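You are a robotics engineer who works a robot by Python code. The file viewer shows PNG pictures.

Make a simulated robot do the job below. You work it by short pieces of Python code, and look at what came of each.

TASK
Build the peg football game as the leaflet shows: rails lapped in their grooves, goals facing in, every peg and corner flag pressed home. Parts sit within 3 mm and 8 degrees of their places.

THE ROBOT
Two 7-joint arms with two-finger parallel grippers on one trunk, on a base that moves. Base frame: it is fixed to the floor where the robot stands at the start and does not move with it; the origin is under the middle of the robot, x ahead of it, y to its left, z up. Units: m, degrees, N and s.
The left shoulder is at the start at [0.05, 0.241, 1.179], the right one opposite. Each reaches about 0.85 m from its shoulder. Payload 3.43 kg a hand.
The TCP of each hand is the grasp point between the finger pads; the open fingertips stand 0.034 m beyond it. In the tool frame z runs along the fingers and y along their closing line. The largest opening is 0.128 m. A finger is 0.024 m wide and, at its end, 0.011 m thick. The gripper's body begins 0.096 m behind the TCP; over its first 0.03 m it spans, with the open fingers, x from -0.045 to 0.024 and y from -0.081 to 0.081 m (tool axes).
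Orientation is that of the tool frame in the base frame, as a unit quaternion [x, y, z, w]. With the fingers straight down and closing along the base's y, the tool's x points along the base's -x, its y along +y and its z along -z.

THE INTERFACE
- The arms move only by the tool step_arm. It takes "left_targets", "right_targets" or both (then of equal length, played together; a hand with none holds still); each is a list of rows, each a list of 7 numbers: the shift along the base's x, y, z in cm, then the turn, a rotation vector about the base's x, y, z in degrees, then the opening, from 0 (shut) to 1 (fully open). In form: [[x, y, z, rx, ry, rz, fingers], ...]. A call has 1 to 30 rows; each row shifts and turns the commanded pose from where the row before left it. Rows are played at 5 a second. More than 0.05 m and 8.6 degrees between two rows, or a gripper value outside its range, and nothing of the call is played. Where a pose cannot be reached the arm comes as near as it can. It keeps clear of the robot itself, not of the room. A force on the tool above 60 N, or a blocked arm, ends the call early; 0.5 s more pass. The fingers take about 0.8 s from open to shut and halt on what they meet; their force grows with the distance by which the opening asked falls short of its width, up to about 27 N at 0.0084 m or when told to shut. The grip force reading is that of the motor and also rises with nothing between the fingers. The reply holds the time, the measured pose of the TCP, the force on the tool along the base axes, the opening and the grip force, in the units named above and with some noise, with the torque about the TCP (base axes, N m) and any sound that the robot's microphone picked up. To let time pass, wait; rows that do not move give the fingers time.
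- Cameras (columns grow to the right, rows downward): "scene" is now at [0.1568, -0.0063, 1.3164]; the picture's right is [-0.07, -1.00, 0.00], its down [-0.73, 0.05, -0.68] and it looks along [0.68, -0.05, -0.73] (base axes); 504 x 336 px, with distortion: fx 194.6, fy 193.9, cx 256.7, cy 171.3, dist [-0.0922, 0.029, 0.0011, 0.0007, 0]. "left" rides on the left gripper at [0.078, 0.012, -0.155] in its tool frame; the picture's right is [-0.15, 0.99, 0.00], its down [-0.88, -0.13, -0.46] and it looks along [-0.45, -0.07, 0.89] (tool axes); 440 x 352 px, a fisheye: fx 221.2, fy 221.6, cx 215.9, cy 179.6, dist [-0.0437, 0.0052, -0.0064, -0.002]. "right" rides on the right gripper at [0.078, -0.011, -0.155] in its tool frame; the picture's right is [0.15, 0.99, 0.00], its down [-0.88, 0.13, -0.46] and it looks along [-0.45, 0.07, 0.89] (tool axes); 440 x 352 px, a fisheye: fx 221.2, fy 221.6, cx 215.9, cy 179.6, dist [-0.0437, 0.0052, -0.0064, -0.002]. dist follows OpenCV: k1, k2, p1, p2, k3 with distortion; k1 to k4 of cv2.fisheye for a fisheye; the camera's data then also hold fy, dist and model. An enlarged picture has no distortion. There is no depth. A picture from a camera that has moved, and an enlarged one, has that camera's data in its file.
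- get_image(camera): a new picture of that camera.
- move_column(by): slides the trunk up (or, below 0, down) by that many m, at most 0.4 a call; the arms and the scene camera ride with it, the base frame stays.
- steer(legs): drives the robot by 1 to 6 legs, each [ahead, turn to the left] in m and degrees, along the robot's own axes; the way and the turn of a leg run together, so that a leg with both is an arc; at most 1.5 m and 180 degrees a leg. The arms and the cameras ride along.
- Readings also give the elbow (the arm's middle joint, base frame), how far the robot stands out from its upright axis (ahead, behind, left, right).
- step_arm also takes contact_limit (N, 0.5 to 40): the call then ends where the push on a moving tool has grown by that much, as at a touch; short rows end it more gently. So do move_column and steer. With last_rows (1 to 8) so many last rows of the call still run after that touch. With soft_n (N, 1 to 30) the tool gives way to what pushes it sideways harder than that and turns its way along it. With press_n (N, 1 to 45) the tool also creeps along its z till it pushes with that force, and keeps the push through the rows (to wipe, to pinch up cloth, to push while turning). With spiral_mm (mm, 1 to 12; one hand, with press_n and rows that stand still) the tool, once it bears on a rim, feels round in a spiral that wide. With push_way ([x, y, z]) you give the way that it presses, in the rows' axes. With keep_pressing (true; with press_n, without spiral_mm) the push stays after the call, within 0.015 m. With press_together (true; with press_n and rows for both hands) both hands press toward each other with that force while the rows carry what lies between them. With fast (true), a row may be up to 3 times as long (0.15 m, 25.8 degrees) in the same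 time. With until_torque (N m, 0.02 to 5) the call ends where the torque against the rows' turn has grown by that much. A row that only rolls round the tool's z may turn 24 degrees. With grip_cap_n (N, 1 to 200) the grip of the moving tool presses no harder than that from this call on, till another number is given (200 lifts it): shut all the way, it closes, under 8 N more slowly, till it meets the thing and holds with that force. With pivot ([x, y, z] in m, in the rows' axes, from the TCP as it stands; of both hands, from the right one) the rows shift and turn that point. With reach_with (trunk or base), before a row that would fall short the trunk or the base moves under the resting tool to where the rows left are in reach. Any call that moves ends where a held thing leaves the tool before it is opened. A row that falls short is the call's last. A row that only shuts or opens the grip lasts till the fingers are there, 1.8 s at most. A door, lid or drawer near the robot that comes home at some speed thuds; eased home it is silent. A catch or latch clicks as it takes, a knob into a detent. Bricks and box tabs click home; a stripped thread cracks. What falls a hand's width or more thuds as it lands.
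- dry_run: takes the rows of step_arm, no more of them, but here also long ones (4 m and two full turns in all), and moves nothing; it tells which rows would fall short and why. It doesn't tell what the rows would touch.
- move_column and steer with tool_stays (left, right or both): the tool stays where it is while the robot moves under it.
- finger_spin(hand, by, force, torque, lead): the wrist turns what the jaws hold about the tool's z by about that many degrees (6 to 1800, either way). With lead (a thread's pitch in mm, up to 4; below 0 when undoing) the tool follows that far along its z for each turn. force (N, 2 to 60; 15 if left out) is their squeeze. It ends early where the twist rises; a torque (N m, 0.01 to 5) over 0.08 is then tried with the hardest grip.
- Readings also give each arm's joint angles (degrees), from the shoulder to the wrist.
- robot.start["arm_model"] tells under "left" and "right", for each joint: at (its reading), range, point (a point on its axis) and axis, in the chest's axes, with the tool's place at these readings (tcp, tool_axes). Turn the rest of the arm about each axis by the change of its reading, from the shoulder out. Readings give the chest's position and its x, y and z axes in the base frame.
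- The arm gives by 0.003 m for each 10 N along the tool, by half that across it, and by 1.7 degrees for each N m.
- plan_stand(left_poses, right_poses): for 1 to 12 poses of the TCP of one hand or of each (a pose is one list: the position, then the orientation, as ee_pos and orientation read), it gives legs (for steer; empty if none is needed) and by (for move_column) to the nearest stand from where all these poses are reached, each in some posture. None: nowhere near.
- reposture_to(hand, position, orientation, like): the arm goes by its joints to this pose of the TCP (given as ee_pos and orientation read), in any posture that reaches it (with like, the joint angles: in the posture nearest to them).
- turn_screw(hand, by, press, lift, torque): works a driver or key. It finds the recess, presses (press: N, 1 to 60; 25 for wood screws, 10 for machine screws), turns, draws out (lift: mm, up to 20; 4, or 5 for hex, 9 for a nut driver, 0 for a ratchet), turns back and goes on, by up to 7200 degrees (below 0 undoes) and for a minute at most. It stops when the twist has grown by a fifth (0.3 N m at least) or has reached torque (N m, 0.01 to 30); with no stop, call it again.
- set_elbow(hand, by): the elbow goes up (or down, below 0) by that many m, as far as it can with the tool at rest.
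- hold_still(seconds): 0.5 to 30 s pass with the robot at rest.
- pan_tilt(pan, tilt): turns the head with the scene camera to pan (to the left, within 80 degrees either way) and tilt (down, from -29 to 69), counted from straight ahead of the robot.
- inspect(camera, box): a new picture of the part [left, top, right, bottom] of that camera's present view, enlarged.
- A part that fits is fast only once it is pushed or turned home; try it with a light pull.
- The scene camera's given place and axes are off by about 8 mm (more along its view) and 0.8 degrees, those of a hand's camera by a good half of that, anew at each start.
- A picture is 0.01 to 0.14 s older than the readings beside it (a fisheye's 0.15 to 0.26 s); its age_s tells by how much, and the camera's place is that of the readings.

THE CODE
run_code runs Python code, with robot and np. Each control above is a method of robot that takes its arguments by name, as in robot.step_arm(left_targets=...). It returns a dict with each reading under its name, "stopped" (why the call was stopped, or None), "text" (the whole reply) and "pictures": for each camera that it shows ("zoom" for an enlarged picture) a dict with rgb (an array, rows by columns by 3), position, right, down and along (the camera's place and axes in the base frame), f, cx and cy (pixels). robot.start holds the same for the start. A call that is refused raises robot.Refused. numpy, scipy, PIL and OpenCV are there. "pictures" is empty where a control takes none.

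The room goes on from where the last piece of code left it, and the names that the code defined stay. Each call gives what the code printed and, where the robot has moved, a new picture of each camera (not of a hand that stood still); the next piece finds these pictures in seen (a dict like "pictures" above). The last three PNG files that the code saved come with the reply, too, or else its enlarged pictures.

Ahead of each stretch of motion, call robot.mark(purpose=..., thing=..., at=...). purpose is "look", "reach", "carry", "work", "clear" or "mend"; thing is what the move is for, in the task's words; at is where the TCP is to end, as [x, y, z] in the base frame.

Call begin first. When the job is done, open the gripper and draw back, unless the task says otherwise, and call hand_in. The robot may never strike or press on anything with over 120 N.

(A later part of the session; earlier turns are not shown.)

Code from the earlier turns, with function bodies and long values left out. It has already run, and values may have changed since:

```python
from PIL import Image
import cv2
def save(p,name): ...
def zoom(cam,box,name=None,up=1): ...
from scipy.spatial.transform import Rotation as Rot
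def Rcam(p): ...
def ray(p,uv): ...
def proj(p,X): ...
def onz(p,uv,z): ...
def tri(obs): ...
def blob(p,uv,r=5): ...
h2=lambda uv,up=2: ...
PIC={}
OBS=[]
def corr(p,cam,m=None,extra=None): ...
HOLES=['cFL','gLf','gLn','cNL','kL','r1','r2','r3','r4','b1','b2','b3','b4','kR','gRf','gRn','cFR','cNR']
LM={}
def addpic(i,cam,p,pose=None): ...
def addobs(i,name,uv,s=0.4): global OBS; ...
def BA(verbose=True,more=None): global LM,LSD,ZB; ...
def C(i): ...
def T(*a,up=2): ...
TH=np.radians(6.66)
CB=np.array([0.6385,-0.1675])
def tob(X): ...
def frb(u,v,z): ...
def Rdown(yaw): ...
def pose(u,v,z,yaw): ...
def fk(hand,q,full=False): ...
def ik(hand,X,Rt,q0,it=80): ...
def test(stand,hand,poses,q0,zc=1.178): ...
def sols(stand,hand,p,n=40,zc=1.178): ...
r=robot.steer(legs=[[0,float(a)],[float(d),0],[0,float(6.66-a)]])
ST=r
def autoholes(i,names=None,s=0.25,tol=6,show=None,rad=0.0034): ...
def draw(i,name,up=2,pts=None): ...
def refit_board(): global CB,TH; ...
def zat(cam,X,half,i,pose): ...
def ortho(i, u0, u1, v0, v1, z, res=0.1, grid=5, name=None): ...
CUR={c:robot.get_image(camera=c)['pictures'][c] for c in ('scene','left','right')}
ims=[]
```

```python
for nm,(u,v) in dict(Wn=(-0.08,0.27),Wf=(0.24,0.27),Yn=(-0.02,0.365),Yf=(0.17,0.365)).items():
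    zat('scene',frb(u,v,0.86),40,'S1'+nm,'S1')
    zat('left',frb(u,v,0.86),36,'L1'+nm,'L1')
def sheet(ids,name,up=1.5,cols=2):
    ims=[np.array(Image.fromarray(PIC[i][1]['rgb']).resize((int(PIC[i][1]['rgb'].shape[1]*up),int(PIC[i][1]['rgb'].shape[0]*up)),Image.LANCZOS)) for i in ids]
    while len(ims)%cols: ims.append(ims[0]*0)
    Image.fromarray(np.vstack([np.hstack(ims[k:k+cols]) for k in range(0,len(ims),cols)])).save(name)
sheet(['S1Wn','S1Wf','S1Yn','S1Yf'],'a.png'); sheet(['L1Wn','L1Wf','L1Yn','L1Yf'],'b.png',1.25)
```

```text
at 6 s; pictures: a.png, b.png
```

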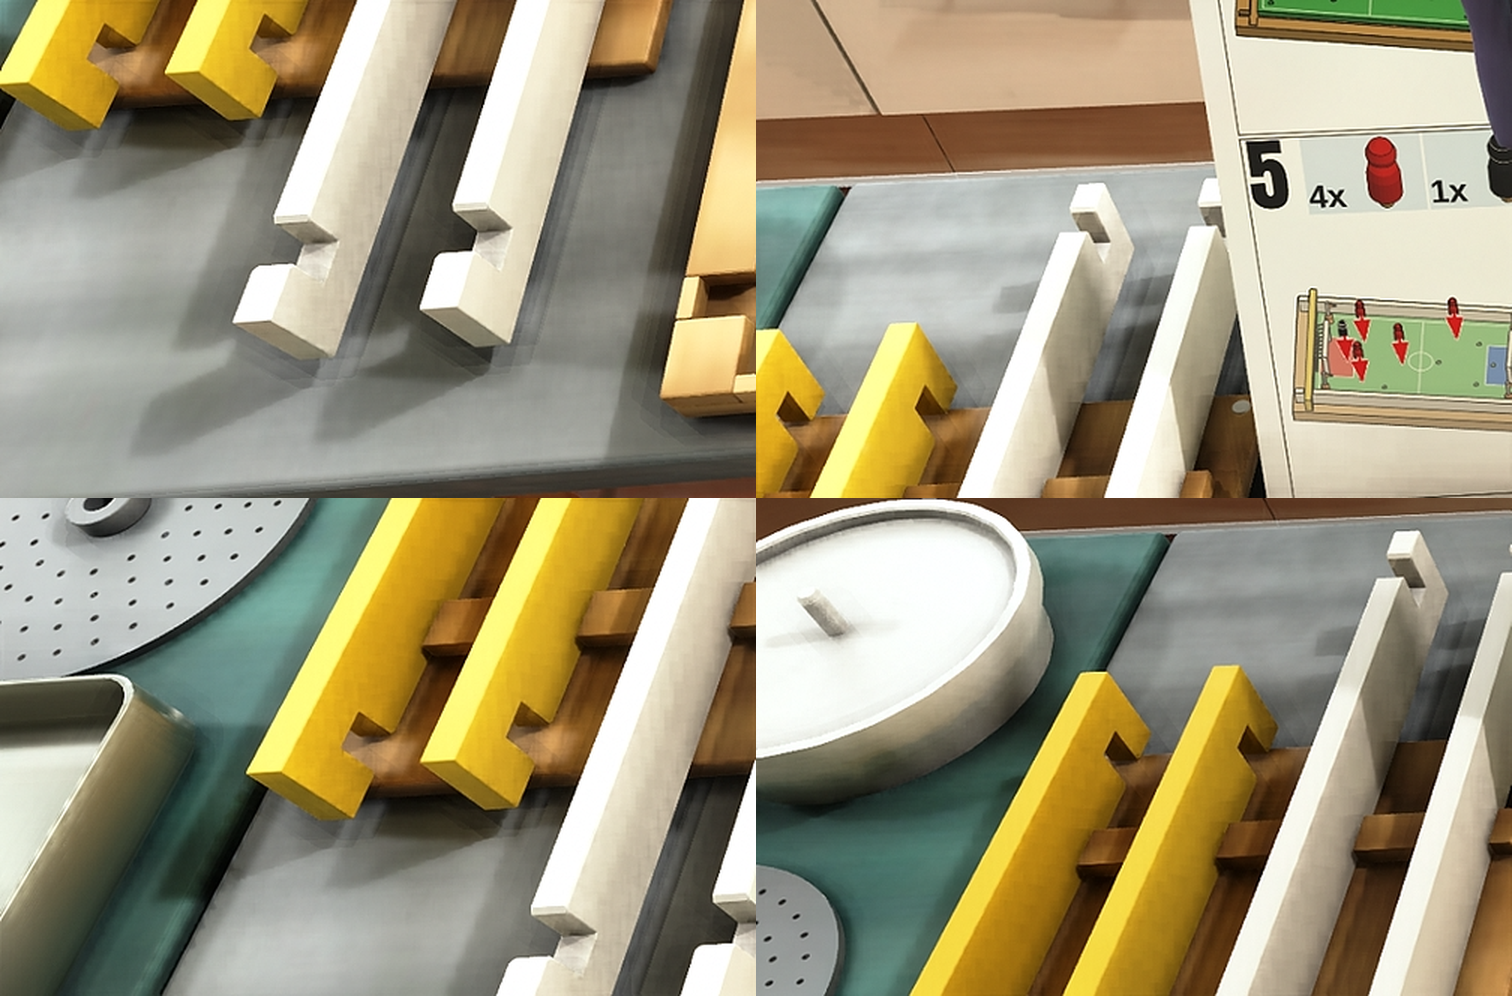

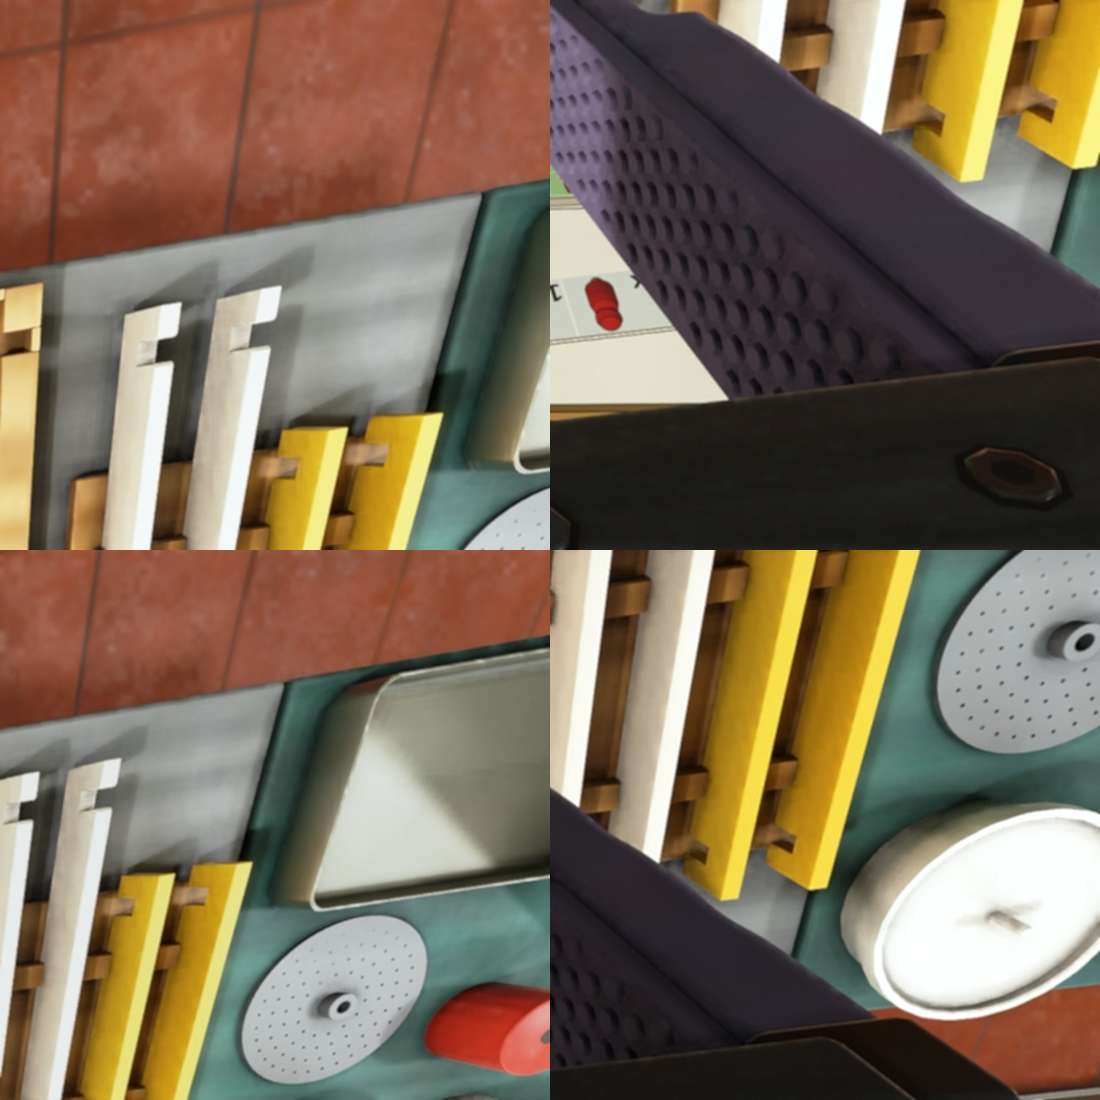

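```python
def T2(*a):
    X,e=tri([(C(i),h2(uv,up)) for i,uv,up in a]); return (tob(X)*1000).round(1),(np.array(e)*1000).round(1)
def Z(i,uv,up,z): return (tob(onz(C(i),h2(uv,up),z)[0])*1000).round(1)
for n,i,a,j,b in (('W1ntl','S1Wn',(420,310),'L1Wn',(181,303)),('W1ntr','S1Wn',(452,308),'L1Wn',(160,305)),('W1nbr','S1Wn',(510,343),'L1Wn',(125,315)),
 ('W2ntl','S1Wn',(233,322),'L1Wn',(281,286)),('W2ntr','S1Wn',(267,321),'L1Wn',(260,289)),('W2nbr','S1Wn',(334,356),'L1Wn',(217,299)),
 ('Y1ntl','S1Yn',(420,263),'L1Wn',(348,427)),('Y1ntr','S1Yn',(452,262),'L1Wn',(327,429)),('Y1nbr','S1Yn',(516,309),'L1Wn',(281,430)),
 ('Y2ntl','S1Yn',(246,275),'L1Wn',(443,412)),('Y2ntr','S1Yn',(280,274),'L1Wn',(423,415)),('Y2nbr','S1Yn',(355,320),'L1Wn',(369,417)),
 ('Y1ftl','S1Yf',(458,168),'L1Yf',(189,348)),('Y1ftr','S1Yf',(485,167),'L1Yf',(170,350)),('Y2ftl','S1Yf',(324,175),'L1Yf',(277,337)),('Y2ftr','S1Yf',(350,174),'L1Yf',(259,340))):
    print(n,*T2((i,a,1.5),(j,b,1.25)))
for uv in ((321,184),(348,183),(446,179)): print(Z('S1Wf',uv,1.5,0.868))
addpic('S1lf','scene',zoom('scene',[160,80,330,200],'a.png',2),'S1')
addpic('L1lf','left',zoom('left',[130,150,330,250],'b.png',2),'L1')
```

```text
W1ntl [-99.9 251.3 866.7] [0.4 0.4]
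W1ntr [-100.4  241.5  867.8] [0.4 0.4]
W1nbr [-99.9 241.1 832.6] [0.3 0.3]
W2ntl [-100.   298.7  868.2] [0.3 0.3]
W2ntr [-100.2  289.8  867.4] [0.2 0.2]
W2nbr [-100.2  288.8  833.6] [0.3 0.3]
Y1ntl [-30.2 346.1 869.8] [0.5 0.5]
Y1ntr [-30.7 336.3 869.7] [0.2 0.2]
Y1nbr [-29.7 337.8 832.2] [0. 0.]
Y2ntl [-30.4 394.1 869.8] [0.5 0.5]
Y2ntr [-30.3 385.3 868.6] [0.3 0.3]
Y2nbr [-29.4 386.1 831.7] [0.5 0.5]
Y1ftl [200.9 347.7 868.4] [1.1 1.1]
Y1ftr [201.3 338.1 867.7] [0.8 0.8]
Y2ftl [201.4 396.7 867.5] [0.9 0.9]
Y2ftr [203.3 389.  865.3] [0.9 0.9]
[271.2 299.4 868. ]
[271.1 289.1 868. ]
[270.9 251.6 868. ]
at 6 s; pictures: a.png, b.png
```

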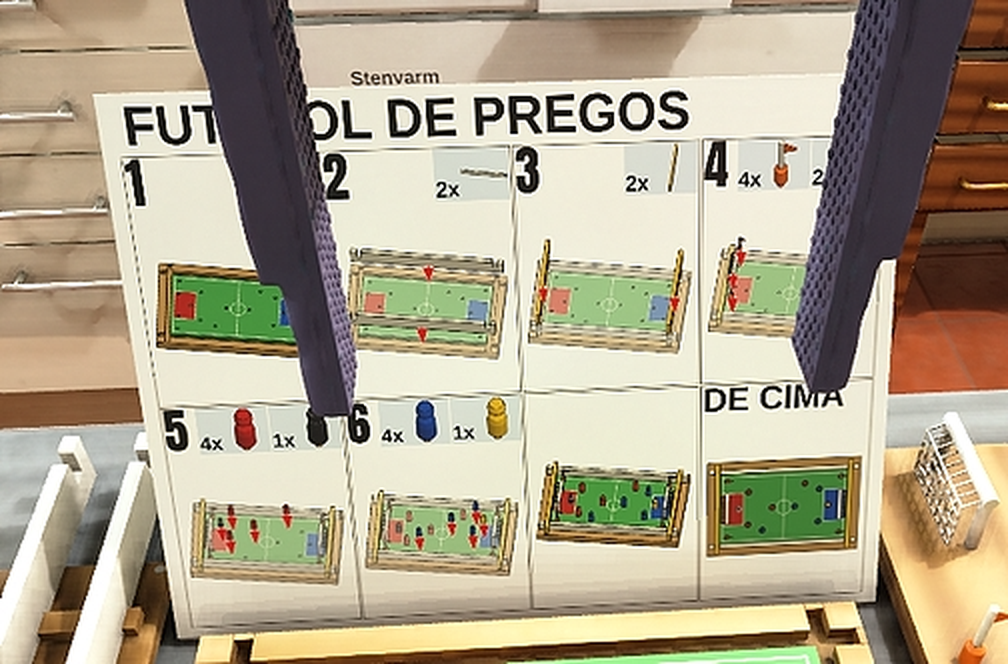

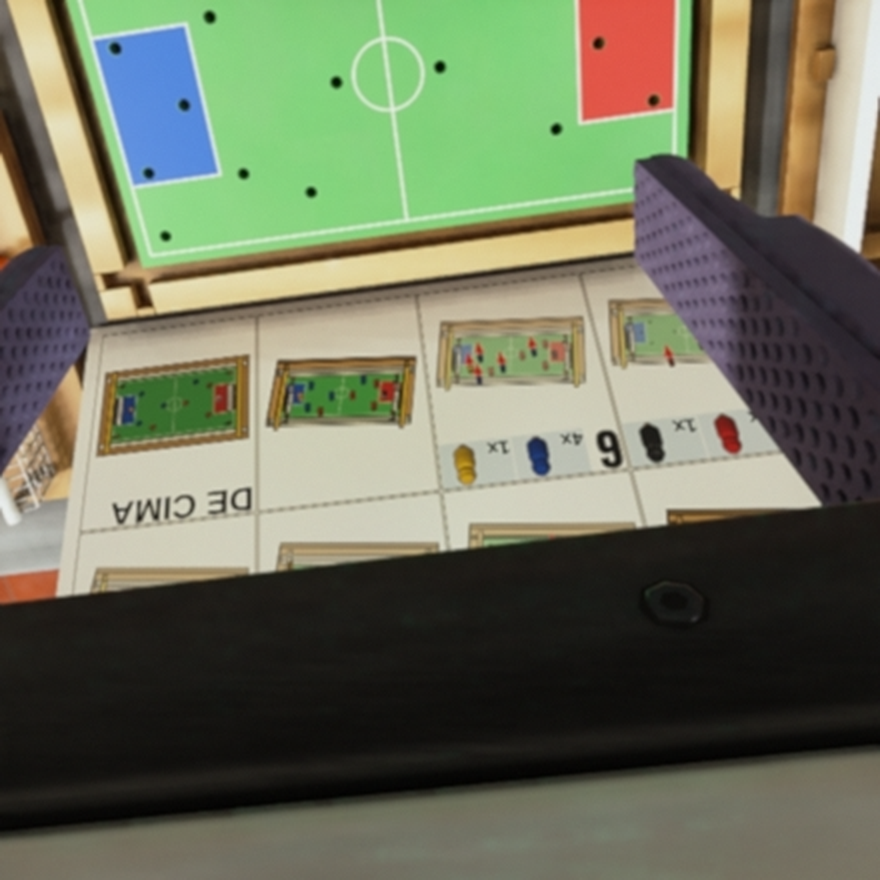

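```python
pts=[]
for a,b in (((701,385),(258,512)),((522,392),(441,492)),((347,399),(633,471)),((699,593),(257,317)),((531,607),(416,295)),((362,617),(581,275)),((873,378),(80,531))):
    X,e=T2(('S1lf',a,2),('L1lf',b,2)); print(X,e); pts.append(X)
pts=np.array(pts); k=np.polyfit(pts[:,2],pts[:,0],1); print('u=f(z)',k,np.degrees(np.arctan(k[0])))
q=C('S1lf')
for uv in ((93,94),(178,638),(875,603),(850,75),(893,340)):
    d=ray(q,h2(uv))[0]; ts=np.linspace(0.2,0.9,7000); P=tob(q['position']+ts[:,None]*d)*1000; j=np.abs(P[:,0]-np.polyval(k,P[:,2])).argmin(); print(uv,P[j].round(0))
addpic('S1p','scene',zoom('scene',[322,185,422,265],'a.png',2),'S1')
addpic('R1p','right',zoom('right',[165,55,295,185],'b.png',2),'R1')
addpic('R1g','right',zoom('right',[165,150,275,260],'c.png',2),'R1')
```

```text
[ 203.2 -101.7  946.9] [0.5 0.5]
[204.1  -0.1 946.7] [0. 0.]
[201.8  99.8 949.9] [2.3 2.3]
[132.1 -99.3 846.1] [0.4 0.4]
[135.7   0.2 836.6] [0.2 0.2]
[139.3 102.5 830.9] [0.5 0.5]
[ 199.9 -200.5  949.7] [0. 0.]
u=f(z) [   0.596  -363.2434] 30.794611342817593
(93, 94) [ 285.  211. 1088.]
(178, 638) [131. 210. 830.]
(875, 603) [ 131. -210.  829.]
(850, 75) [ 285. -181. 1087.]
(893, 340) [ 213. -212.  966.]
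at 6 s; pictures: a.png, b.png, c.png
```

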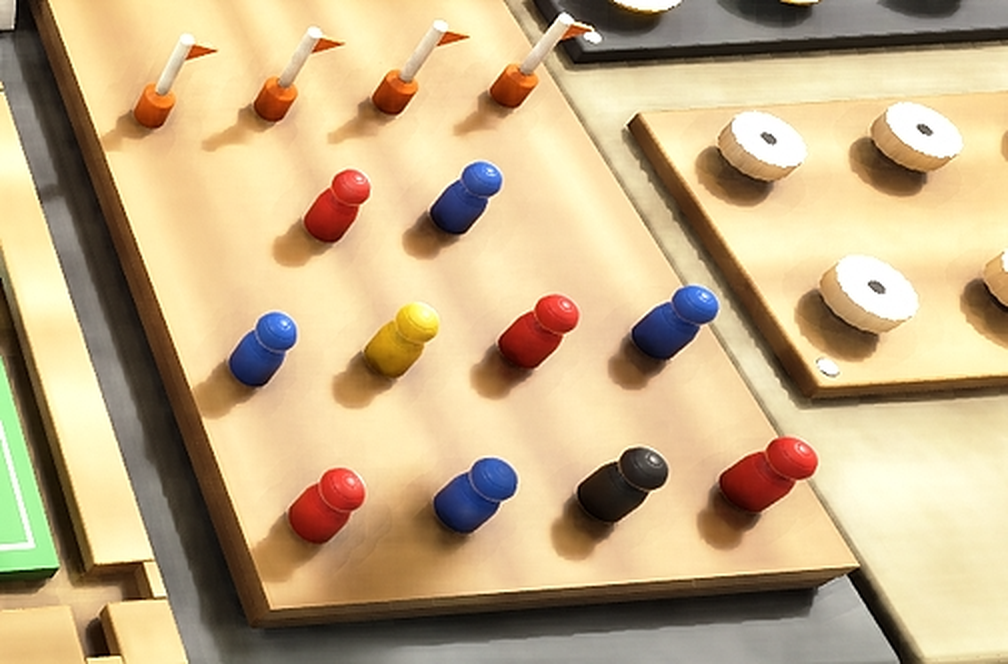

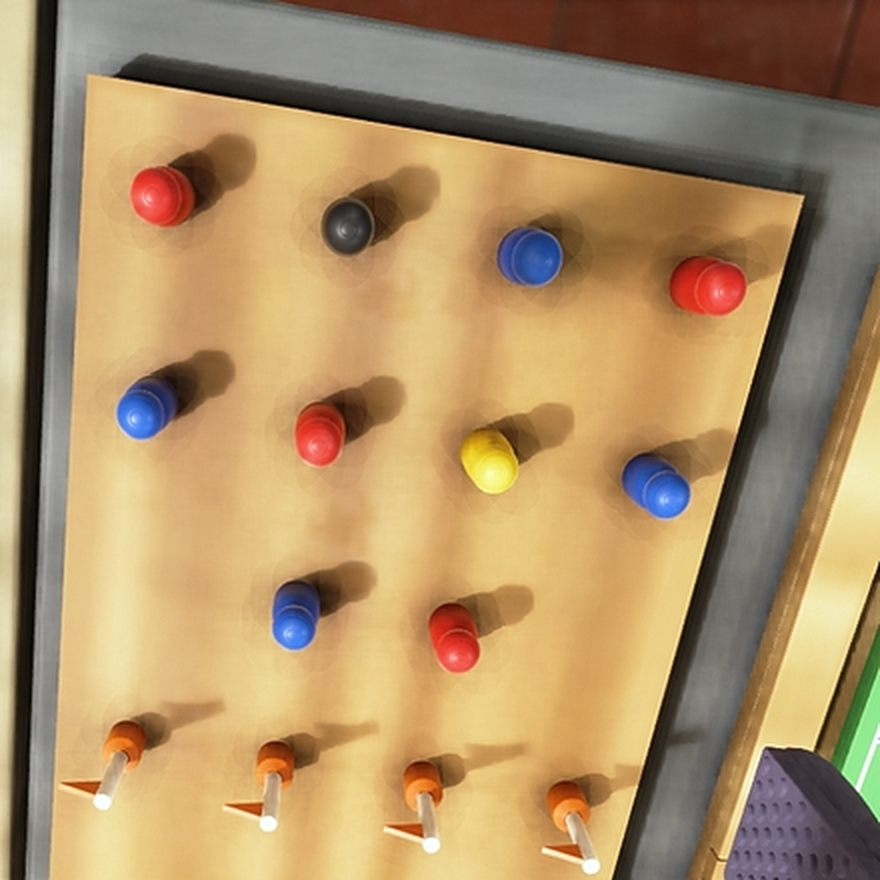

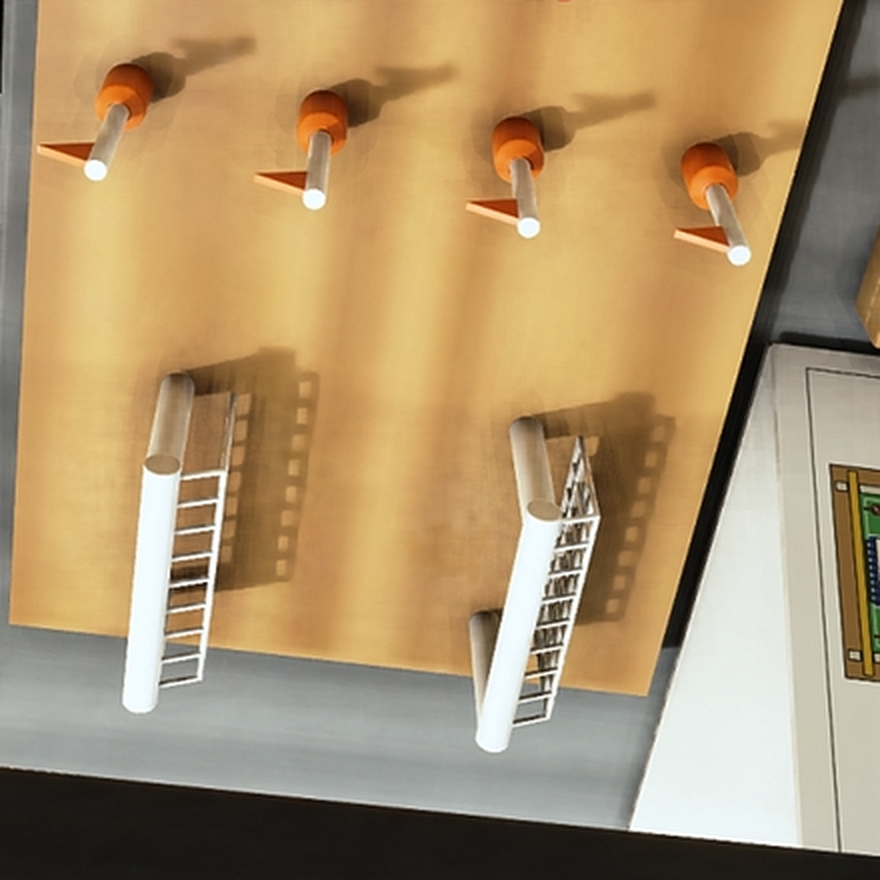

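```python
r=robot.get_image(camera='left'); print(r.keys()); print(r['text'])
for _ in range(3):
    r=robot.get_image(camera='left'); p=r['pictures']['left']; print(repr(p['position']),p['right'],p['along'],r.get('left_ee_pos'),r.get('left_orientation'))
print(ST['pictures']['left']['position'], ST['left_ee_pos'], ST['left_orientation'])
```

```text
dict_keys(['stopped', 'text', 'taken', 'pictures'])
taken
array([ 0.5602, -0.1808,  1.3222]) [ 0.029   0.9996 -0.0009] [ 0.4559 -0.014  -0.8899] None None
array([ 0.5602, -0.1808,  1.3222]) [ 0.029   0.9996 -0.0009] [ 0.4559 -0.014  -0.8899] None None
array([ 0.5602, -0.1808,  1.3222]) [ 0.029   0.9996 -0.0009] [ 0.4559 -0.014  -0.8899] None None
Traceback (most recent call last):
  File "code20", line 5, in <module>
    print(ST['pictures']['left']['position'], ST['left_ee_pos'], ST['left_orientation'])
          ~~~~~~~~~~~~~~^^^^^^^^
KeyError: 'left'
at 6 s; pictures: none, as the robot has not moved
```

```python
def nominal(hand):
    s=1 if hand=='left' else -1
    t=np.array([0.0783,s*0.0116,-0.155]); a=-t/np.linalg.norm(t); rr=np.cross(a,[0,0,1.]); rr/=np.linalg.norm(rr); rr*=np.sign(rr[1]); d=np.cross(a,rr)
    return t,np.stack([rr,d,a],1)
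NOM={h:nominal(h) for h in ('left','right')}
def tcp_of(hand,p):
    t,Rn=NOM[hand]; R=Rcam(p); u,_,vt=np.linalg.svd(R); Rt=(u@vt)@Rn.T
    return p['position']-Rt@t,Rot.from_matrix(Rt)
def now(hand):
    CUR[hand]=robot.get_image(camera=hand)['pictures'][hand]; return tcp_of(hand,CUR[hand])
def RB(yaw=0,rx=0,ry=0): return Rot.from_rotvec(np.radians(rx)*np.array([np.cos(TH),np.sin(TH),0])+np.radians(ry)*np.array([-np.sin(TH),np.cos(TH),0]))*Rdown(np.degrees(TH)+yaw)
def B(u,v,z): return frb(u/1000,v/1000,z/1000)
def ang(R):
    M=Rot.from_euler('z',-TH).as_matrix()@R.as_matrix(); yaw=np.degrees(np.arctan2(-M[1,0],-M[0,0]))
    return np.array([yaw,np.degrees(M[0,2]),np.degrees(M[1,2])]).round(2)   # yaw, tip lean toward +u, +v
def where(hand):
    X,R=now(hand); return (tob(X)*1000).round(2),ang(R)
OPEN={'left':1.0,'right':1.0}; PAIRS={'left':[],'right':[]}
def mkrows(X0,R0,g0,wps,vmax=0.04,wmax=7.5,acc=2.5,end_still=0):
    # wps: (pos, Rot, opening, blend radius[, vmax of the leg])
    Ps=[X0]+[w[0] for w in wps]; Rs=[R0]+[w[1] for w in wps]; G=[g0]+[w[2] for w in wps]
    rv=[(Rs[i+1]*Rs[i].inv()).as_rotvec() for i in range(len(wps))]
    n=len(wps); L=[np.linalg.norm(Ps[i+1]-Ps[i]) for i in range(n)]
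    def at(i,t): return Ps[i]+t*(Ps[i+1]-Ps[i]),Rot.from_rotvec(rv[i]*t)*Rs[i],G[i]+t*(G[i+1]-G[i])
    def mix(a,b,t): return a[0]+t*(b[0]-a[0]),Rot.from_rotvec((b[1]*a[1].inv()).as_rotvec()*t)*a[1],a[2]+t*(b[2]-a[2])
    D=[];V=[]; t0=0
    for i in range(n):
        vm=wps[i][4] if len(wps[i])>4 else vmax
        b=wps[i][3] if i<n-1 else 0
        t1=1-min(b/max(L[i],1e-6),0.5) if b else 1
        for t in np.linspace(t0,t1,40): D.append(at(i,t));V.append(vm)
        t0=0
        if b:
            t0=min(b/max(L[i+1],1e-6),0.5); A,M,E=at(i,t1),at(i,1),at(i+1,t0)
            vn=wps[i+1][4] if len(wps[i+1])>4 else vmax
            for t in np.linspace(0,1,22)[1:-1]: D.append(mix(mix(A,M,t),mix(M,E,t),t));V.append(vm+(vn-vm)*t)
    ds=np.array([max(np.linalg.norm(D[k+1][0]-D[k][0])/V[k],np.degrees((D[k+1][1]*D[k][1].inv()).magnitude())/wmax,1e-7) for k in range(len(D)-1)])
    s=np.r_[0,np.cumsum(ds)]; S=s[-1]; N=max(int(np.ceil(S+acc-0.6)),1) if S>0.15 else 1
    while True:
        tt=np.arange(N)+0.5; w=np.minimum(1,np.minimum(tt,N-tt)/acc); w=w/w.sum()*S
        if w.max()<=1.03: break
        N+=1
    rows=[]; prev=D[0]
    for x in np.cumsum(w):
        k=min(np.searchsorted(s,x)-1,len(ds)-1); k=max(k,0); c=mix(D[k],D[k+1],min((x-s[k])/ds[k],1))
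        rows.append([*((c[0]-prev[0])*100),*np.degrees((c[1]*prev[1].inv()).as_rotvec()),float(np.clip(c[2],0,1))]); prev=c
    rows+= [[0,0,0,0,0,0,G[-1]]]*end_still
    return [[float(x) for x in r] for r in rows]
def brief(r,hand):
    X,R=now(hand); PAIRS[hand].append((R.inv().apply(np.array(r[hand+'_ee_pos'])-X),(R.inv()*Rot.from_quat(r[hand+'_orientation'])).as_rotvec()))
    extra=[l for l in r['text'].split('\n') if not l.startswith(('left_','right_','trunk','robot x','stands','chest','head','time_s'))]
    print(hand,'t',r['time_s'],(tob(X)*1000).round(2),ang(R),'F',r[hand+'_wrist_force'],'T',r[hand+'_wrist_torque'],'open',r[hand+'_opening'],'grip',r[hand+'_finger_force'],'q',np.round(r[hand+'_joint angles']).astype(int).tolist(),'| stop:',r['stopped'],extra)
def play(hand,rows,**kw):
    global LAST
    for k in range(0,len(rows),30):
        r=robot.step_arm(**{hand+'_targets':rows[k:k+30]},**kw); LAST=r
        if r['stopped']: break
    OPEN[hand]=rows[-1][6]; brief(r,hand); return r
def go(hand,wps,vmax=0.04,wmax=7.5,acc=2.5,end_still=0,dry=False,**kw):
    X,R=now(hand); rows=mkrows(X,R,OPEN[hand],wps,vmax,wmax,acc,end_still)
    if dry:
        print(len(rows),'rows',robot.dry_run(**{hand+'_targets':rows[:30]})['text']); return rows
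    return play(hand,rows,**kw)
print(where('left'),where('right')); brief(ST,'left'); brief(ST,'right'); print(PAIRS)
wp=[(B(60,200,1010),RB(0),0.25,0.08),(B(85.5,246.5,935),RB(0),0.25,0)]
rows=go('left',wp,dry=True); print(np.array(rows).round(2))
```

```text
(array([ -10.23,  -11.59, 1167.31]), array([ 0.49,  0.07, -0.06])) (array([  -4.75, -331.35, 1064.24]), array([ 0.3,  0.1, -0. ]))
left t 6.1 [ -10.23  -11.59 1167.31] [ 0.49  0.07 -0.06] F [0.6, -0.4, 0.5] T [0.0, 0.0, -0.01] open 0.1281 grip 0.1 q [118, 8, -82, 86, -62, 102, -96] | stop: None []
right t 6.1 [  -4.75 -331.35 1064.24] [ 0.3  0.1 -0. ] F [0.2, -0.2, -0.6] T [0.02, -0.02, -0.01] open 0.1278 grip 0.1 q [-17, 124, 24, 115, -59, 80, -146] | stop: None []
{'left': [(array([0.0004, 0.0002, 0.0011]), array([-0.0011,  0.0013,  0.002 ]))], 'right': [(array([ 0.0007,  0.0012, -0.0002]), array([-0.0022,  0.0037, -0.0014]))]}
12 rows every row is in reach
[[ 0.13  0.6  -0.44  0.    0.   -0.01  0.98]
 [ 0.39  1.81 -1.31  0.    0.01 -0.04  0.92]
 [ 0.65  3.02 -2.18  0.01  0.01 -0.07  0.81]
 [ 0.65  3.02 -2.18  0.01  0.01 -0.07  0.71]
 [ 0.65  3.02 -2.18  0.01  0.01 -0.07  0.6 ]
 [ 0.65  3.02 -2.18  0.01  0.01 -0.07  0.5 ]
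 [ 0.66  2.99 -2.22  0.01  0.01 -0.07  0.4 ]
 [ 0.69  2.85 -2.4   0.01  0.01 -0.05  0.32]
 [ 0.75  2.59 -2.66  0.    0.01 -0.04  0.26]
 [ 0.82  2.14 -3.01  0.    0.   -0.01  0.25]
 [ 0.5   1.21 -1.85  0.    0.    0.    0.25]
 [ 0.17  0.4  -0.62  0.    0.    0.    0.25]]
at 6 s; pictures: scene
```

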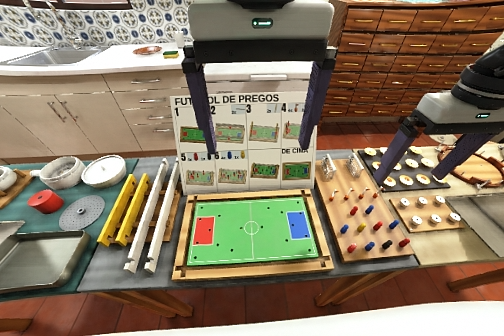

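```python
robot.mark(purpose='reach',thing='first white side rail',at=list(B(85.5,246.5,883)))
r=go('left',wp)
```

```text
left t 9.0 [ 85.73 248.02 933.79] [-0.09  0.12 -0.13] F [-0.2, -0.3, -0.8] T [0.02, -0.02, 0.0] open 0.032 grip 0.1 q [94, 48, -96, 101, -88, 86, -128] | stop: None ["left joints allow a turn about the tool's z of: [40.0, -300.0]"]
at 9 s; pictures: scene, left
```

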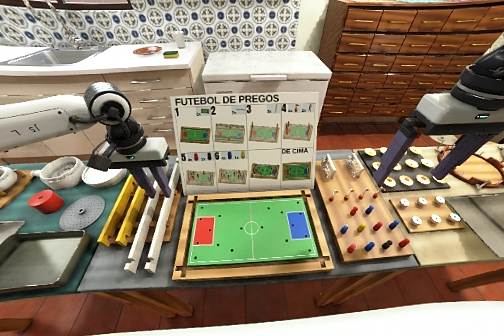

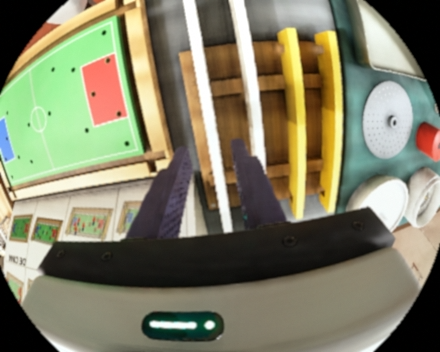

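```python
CUR['scene']=robot.get_image(camera='scene')['pictures']['scene']
print(CUR['scene']['position'],PIC['S1'][1]['position'],CUR['scene']['along'],PIC['S1'][1]['along'])
addpic('L2','left',zoom('left',[45,20,140,140]),'L2'); print(autoholes('L2',tol=14))
addpic('L2b','left',zoom('left',[5,70,65,165]),'L2'); print(autoholes('L2b',tol=14))
BA(); refit_board()
addpic('L2f','left',zoom('left',[165,115,265,215],'b.png',2),'L2')
addpic('S2f','scene',zoom('scene',[115,150,199,206],'c.png',2),'S1')
draw('L2','a.png')
```

```text
[ 0.423  -0.19    1.3175] [ 0.4229 -0.1903  1.3164] [ 0.6842  0.0303 -0.7286] [ 0.6843  0.0301 -0.7286]
{'gLf': array([ 1.3, -0.6]), 'gLn': array([ 1.7, -0.3]), 'cNL': array([2.2, 0.1]), 'kL': array([ 1.6, -0.3]), 'r1': array([ 1.5, -0.3]), 'r2': array([2.2, 0. ]), 'r3': array([ 2.1, -0.1]), 'b1': array([2.6, 0.2]), 'b2': array([ 2.4, -0. ]), 'b4': array([3.4, 0.3]), 'kR': array([2.7, 0. ]), 'gRn': array([3.5, 0.4]), 'cNR': array([4.7, 0.8])}
{'cFL': array([ 1.2, -0.5]), 'gLf': array([ 1.2, -0.5]), 'gLn': array([ 1.6, -0.3]), 'cNL': array([2.1, 0.1]), 'kL': array([ 1.4, -0.4]), 'r1': array([ 1.4, -0.3]), 'r2': array([2., 0.]), 'r3': array([ 1.9, -0.1]), 'b1': array([2.3, 0.1]), 'b2': array([ 2.2, -0. ]), 'b3': array([ 2.1, -0.2]), 'b4': array([3.2, 0.4]), 'kR': array([2.5, 0. ]), 'gRf': array([ 2.2, -0.2]), 'gRn': array([3.2, 0.3]), 'cNR': array([4.3, 0.6])}
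scene [  2.69   3.74 -22.52  -0.32   0.32  -0.09] +- [2.4  2.71 3.32 0.1  0.09 0.07]
left [ 0.52  4.35  3.31 -0.23 -0.06  0.22] +- [2.12 2.41 3.36 0.06 0.05 0.07]
right [-3.1  -2.62 -0.2   0.06 -0.24  0.37] +- [2.41 2.6  3.45 0.16 0.1  0.09]
S0 16 rms 0.09 worst gLf 0.15 [-0.01  0.08 -0.06 -0.01  0.    0.01]
L0 15 rms 0.09 worst gRf 0.19 [ 0.3  -0.   -0.13 -0.01  0.04 -0.01]
R0 7 rms 0.15 worst gRn 0.27 [-0.3  -0.2  -0.02  0.03 -0.04  0.02]
S1 17 rms 0.09 worst cNR 0.22 [ 0.02 -0.07  0.04  0.01 -0.   -0.01]
L1 17 rms 0.07 worst gLf 0.15 [ 0.    0.04  0.16 -0.01  0.   -0.02]
R1 13 rms 0.20 worst gRn 0.39 [ 0.28  0.18  0.02 -0.02  0.04 -0.01]
L2 13 rms 0.10 worst cNR 0.25 [-0.3  -0.01 -0.02  0.02 -0.04  0.04]
L2b 16 rms 0.09 worst kR 0.15 [-0.3  -0.01 -0.02  0.02 -0.04  0.04]
ZB 0.8461714221471226 sd [2.5728 2.1672 3.2796]
CB [ 0.6472 -0.172 ] TH 6.366886079653278 ZB 0.8461714221471226
at 9 s; pictures: b.png, c.png, a.png
```

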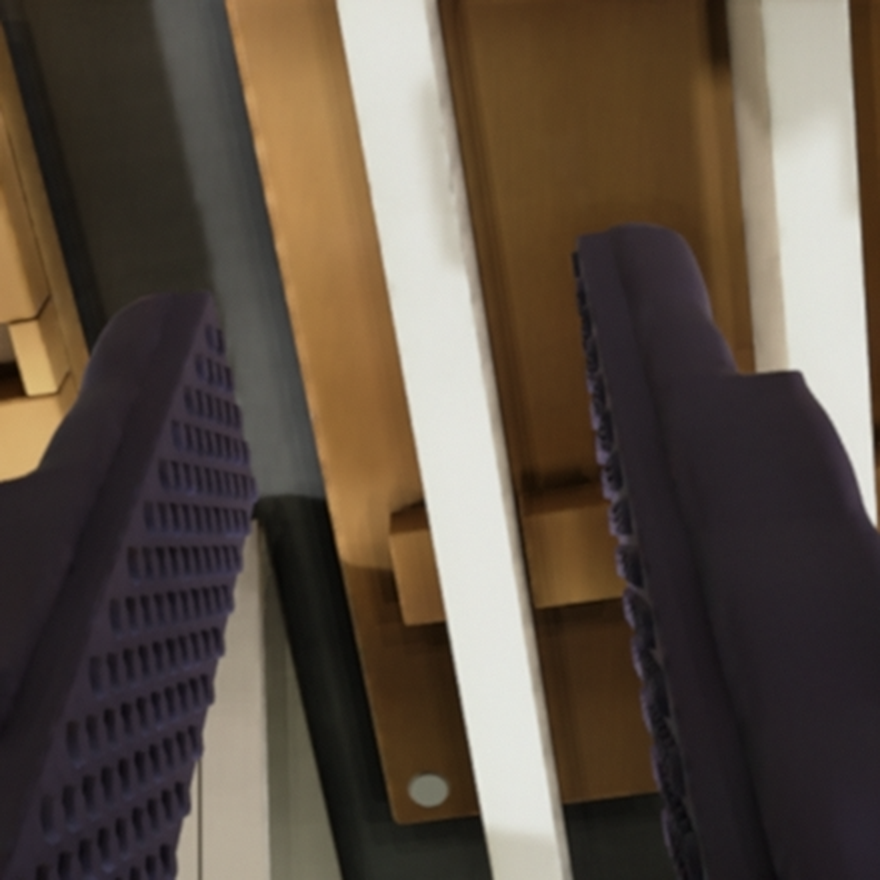

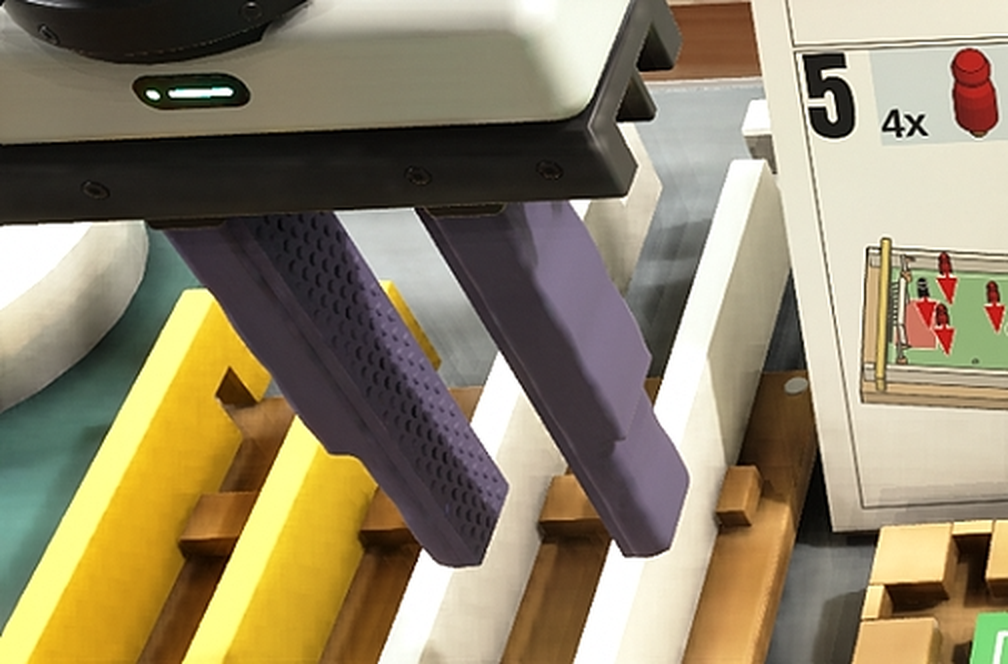

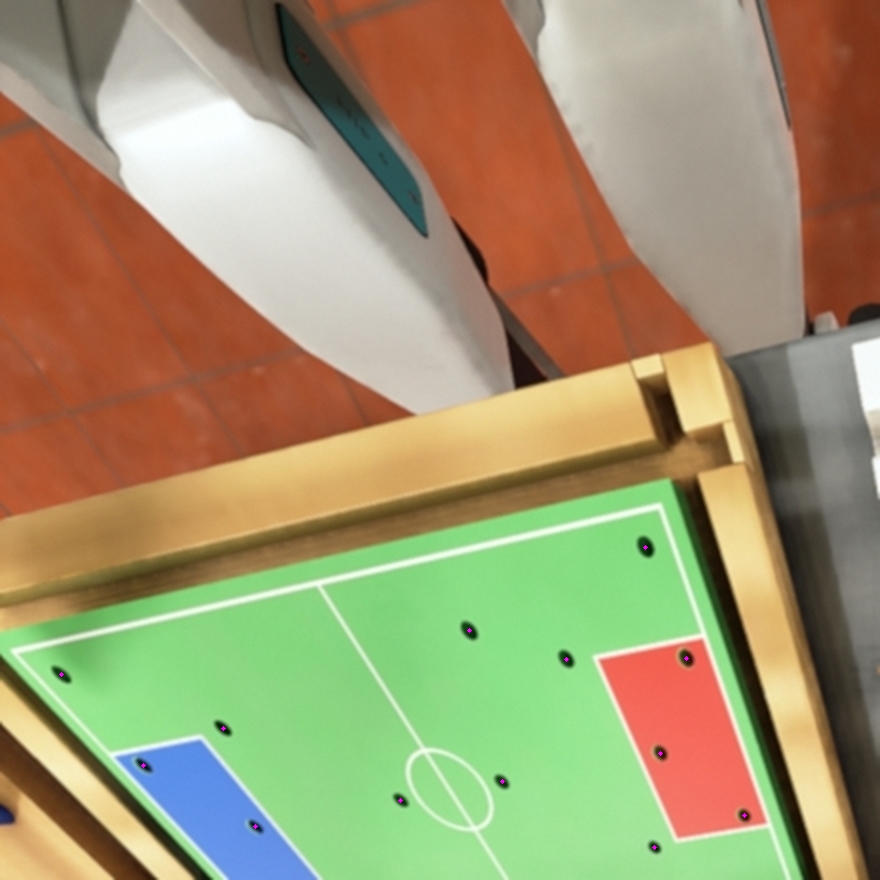

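```python
addpic('S2','scene',zoom('scene',[168,185,338,285]),'S2'); PIC['S2f']=('scene',PIC['S2f'][1],'S2')
print(autoholes('S2'))
o1={o[1]:o[2] for o in OBS if o[0]=='S1'}; o2={o[1]:o[2] for o in OBS if o[0]=='S2'}
print(PIC['S1'][1]['f'],PIC['S2'][1]['f'],{k:(o2[k]-o1[k]).round(2) for k in o1 if k in o2})
X,R=tcp_of('left',PIC['L2f'][1])
def intool(P,X,R): return (R.inv().apply(P-X)*1000).round(2)
def hit_tool(i,uv,axis,val,up=2):
    cam,p,k=PIC[i]; X,R=tcp_of(cam,p); q=corr(p,cam); o=R.inv().apply(q['position']-X)*1000; d=R.inv().apply(ray(q,h2(uv,up))[0])
    return (o+d*(val-o[axis])/d[axis]).round(2)
for uv in ((208,292),(578,237),(257,498)): print(hit_tool('L2f',uv,2,34))
for a,b in (((578,237),(481,565)),):
    P,e=tri([(C('L2f'),h2(a)),(C('S2f'),h2(b))]); print(intool(P,X,R),e)
print('open',[hit_tool('L0',uv,2,34) for uv in ((190,150),(230,270))],[hit_tool('L1lf',uv,2,34) for uv in ((636,163),(636,255),(58,247),(90,325))])
for uv in ((335,0),(433,0),(495,880),(570,880)): print(Z('L2f',uv,2,0.8675))
```

```text
{'cFL': array([0. , 0.1]), 'gLf': array([-0.2,  0.2]), 'gLn': array([-0. ,  0.1]), 'cNL': array([-0. ,  0.3]), 'kL': array([-0.2,  0.2]), 'r1': array([-0.1,  0.1]), 'r2': array([-0. ,  0.2]), 'r3': array([-0.1,  0.1]), 'r4': array([-0.2,  0.2]), 'b1': array([-0.1,  0.3]), 'b2': array([-0.2,  0.2]), 'b3': array([-0. ,  0.2]), 'b4': array([-0. ,  0.2]), 'kR': array([-0. ,  0.1]), 'gRf': array([-0.1,  0.2]), 'gRn': array([-0. ,  0.2]), 'cFR': array([-0.1,  0.1]), 'cNR': array([0.1, 0.4])}
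552.4 552.4 {'cFL': array([0.6, 0.5]), 'gLf': array([0.42, 0.62]), 'gLn': array([0.58, 0.51]), 'kL': array([0.46, 0.55]), 'r1': array([0.44, 0.4 ]), 'r2': array([0.52, 0.52]), 'r3': array([0.36, 0.6 ]), 'r4': array([0.21, 0.63]), 'b1': array([0.38, 0.57]), 'b2': array([0.28, 0.51]), 'b3': array([0.28, 0.69]), 'b4': array([0.19, 0.57]), 'kR': array([0.23, 0.56]), 'gRf': array([0.13, 0.75]), 'gRn': array([0.15, 0.58]), 'cFR': array([0.11, 0.65]), 'cNR': array([0.05, 0.64])}
[ 14.   -23.37  34.  ]
[14.05 16.23 34.  ]
[-10.48 -22.99  34.  ]
[12.95 15.38 35.69] [np.float64(0.000848868696303202), np.float64(0.0008488686963033596)]
open [array([ 13.55, -69.84,  34.  ]), array([ -9.79, -69.89,  34.  ])] [array([13.45, 63.26, 34.  ]), array([-8.71, 63.1 , 34.  ]), array([ 13.7 , -70.68,  34.  ]), array([ -7.03, -69.31,  34.  ])]
[ 51.2 241.3 867.5]
[ 53.  252.5 867.5]
[178.4 241.6 867.5]
[180.1 252.5 867.5]
at 9 s; pictures: 072_zoom.png
```

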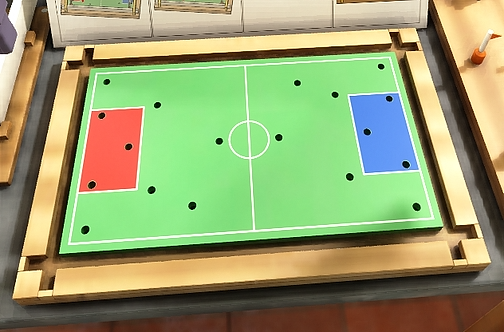

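```python
addpic('R2a','right',zoom('right',[115,125,185,195]),'R1'); addpic('R2b','right',zoom('right',[255,140,325,210]),'R1')
addpic('S2r','scene',zoom('scene',[365,135,455,195],'b.png',2),'S2')
sheet(['R2a','R2b'],'a.png',1.5)
print(PIC['R2a'][1]['position'],PIC['R1'][1]['position'])
```

```text
[ 0.6033 -0.5206  1.2192] [ 0.6032 -0.521   1.2191]
at 9 s; pictures: b.png, a.png
```

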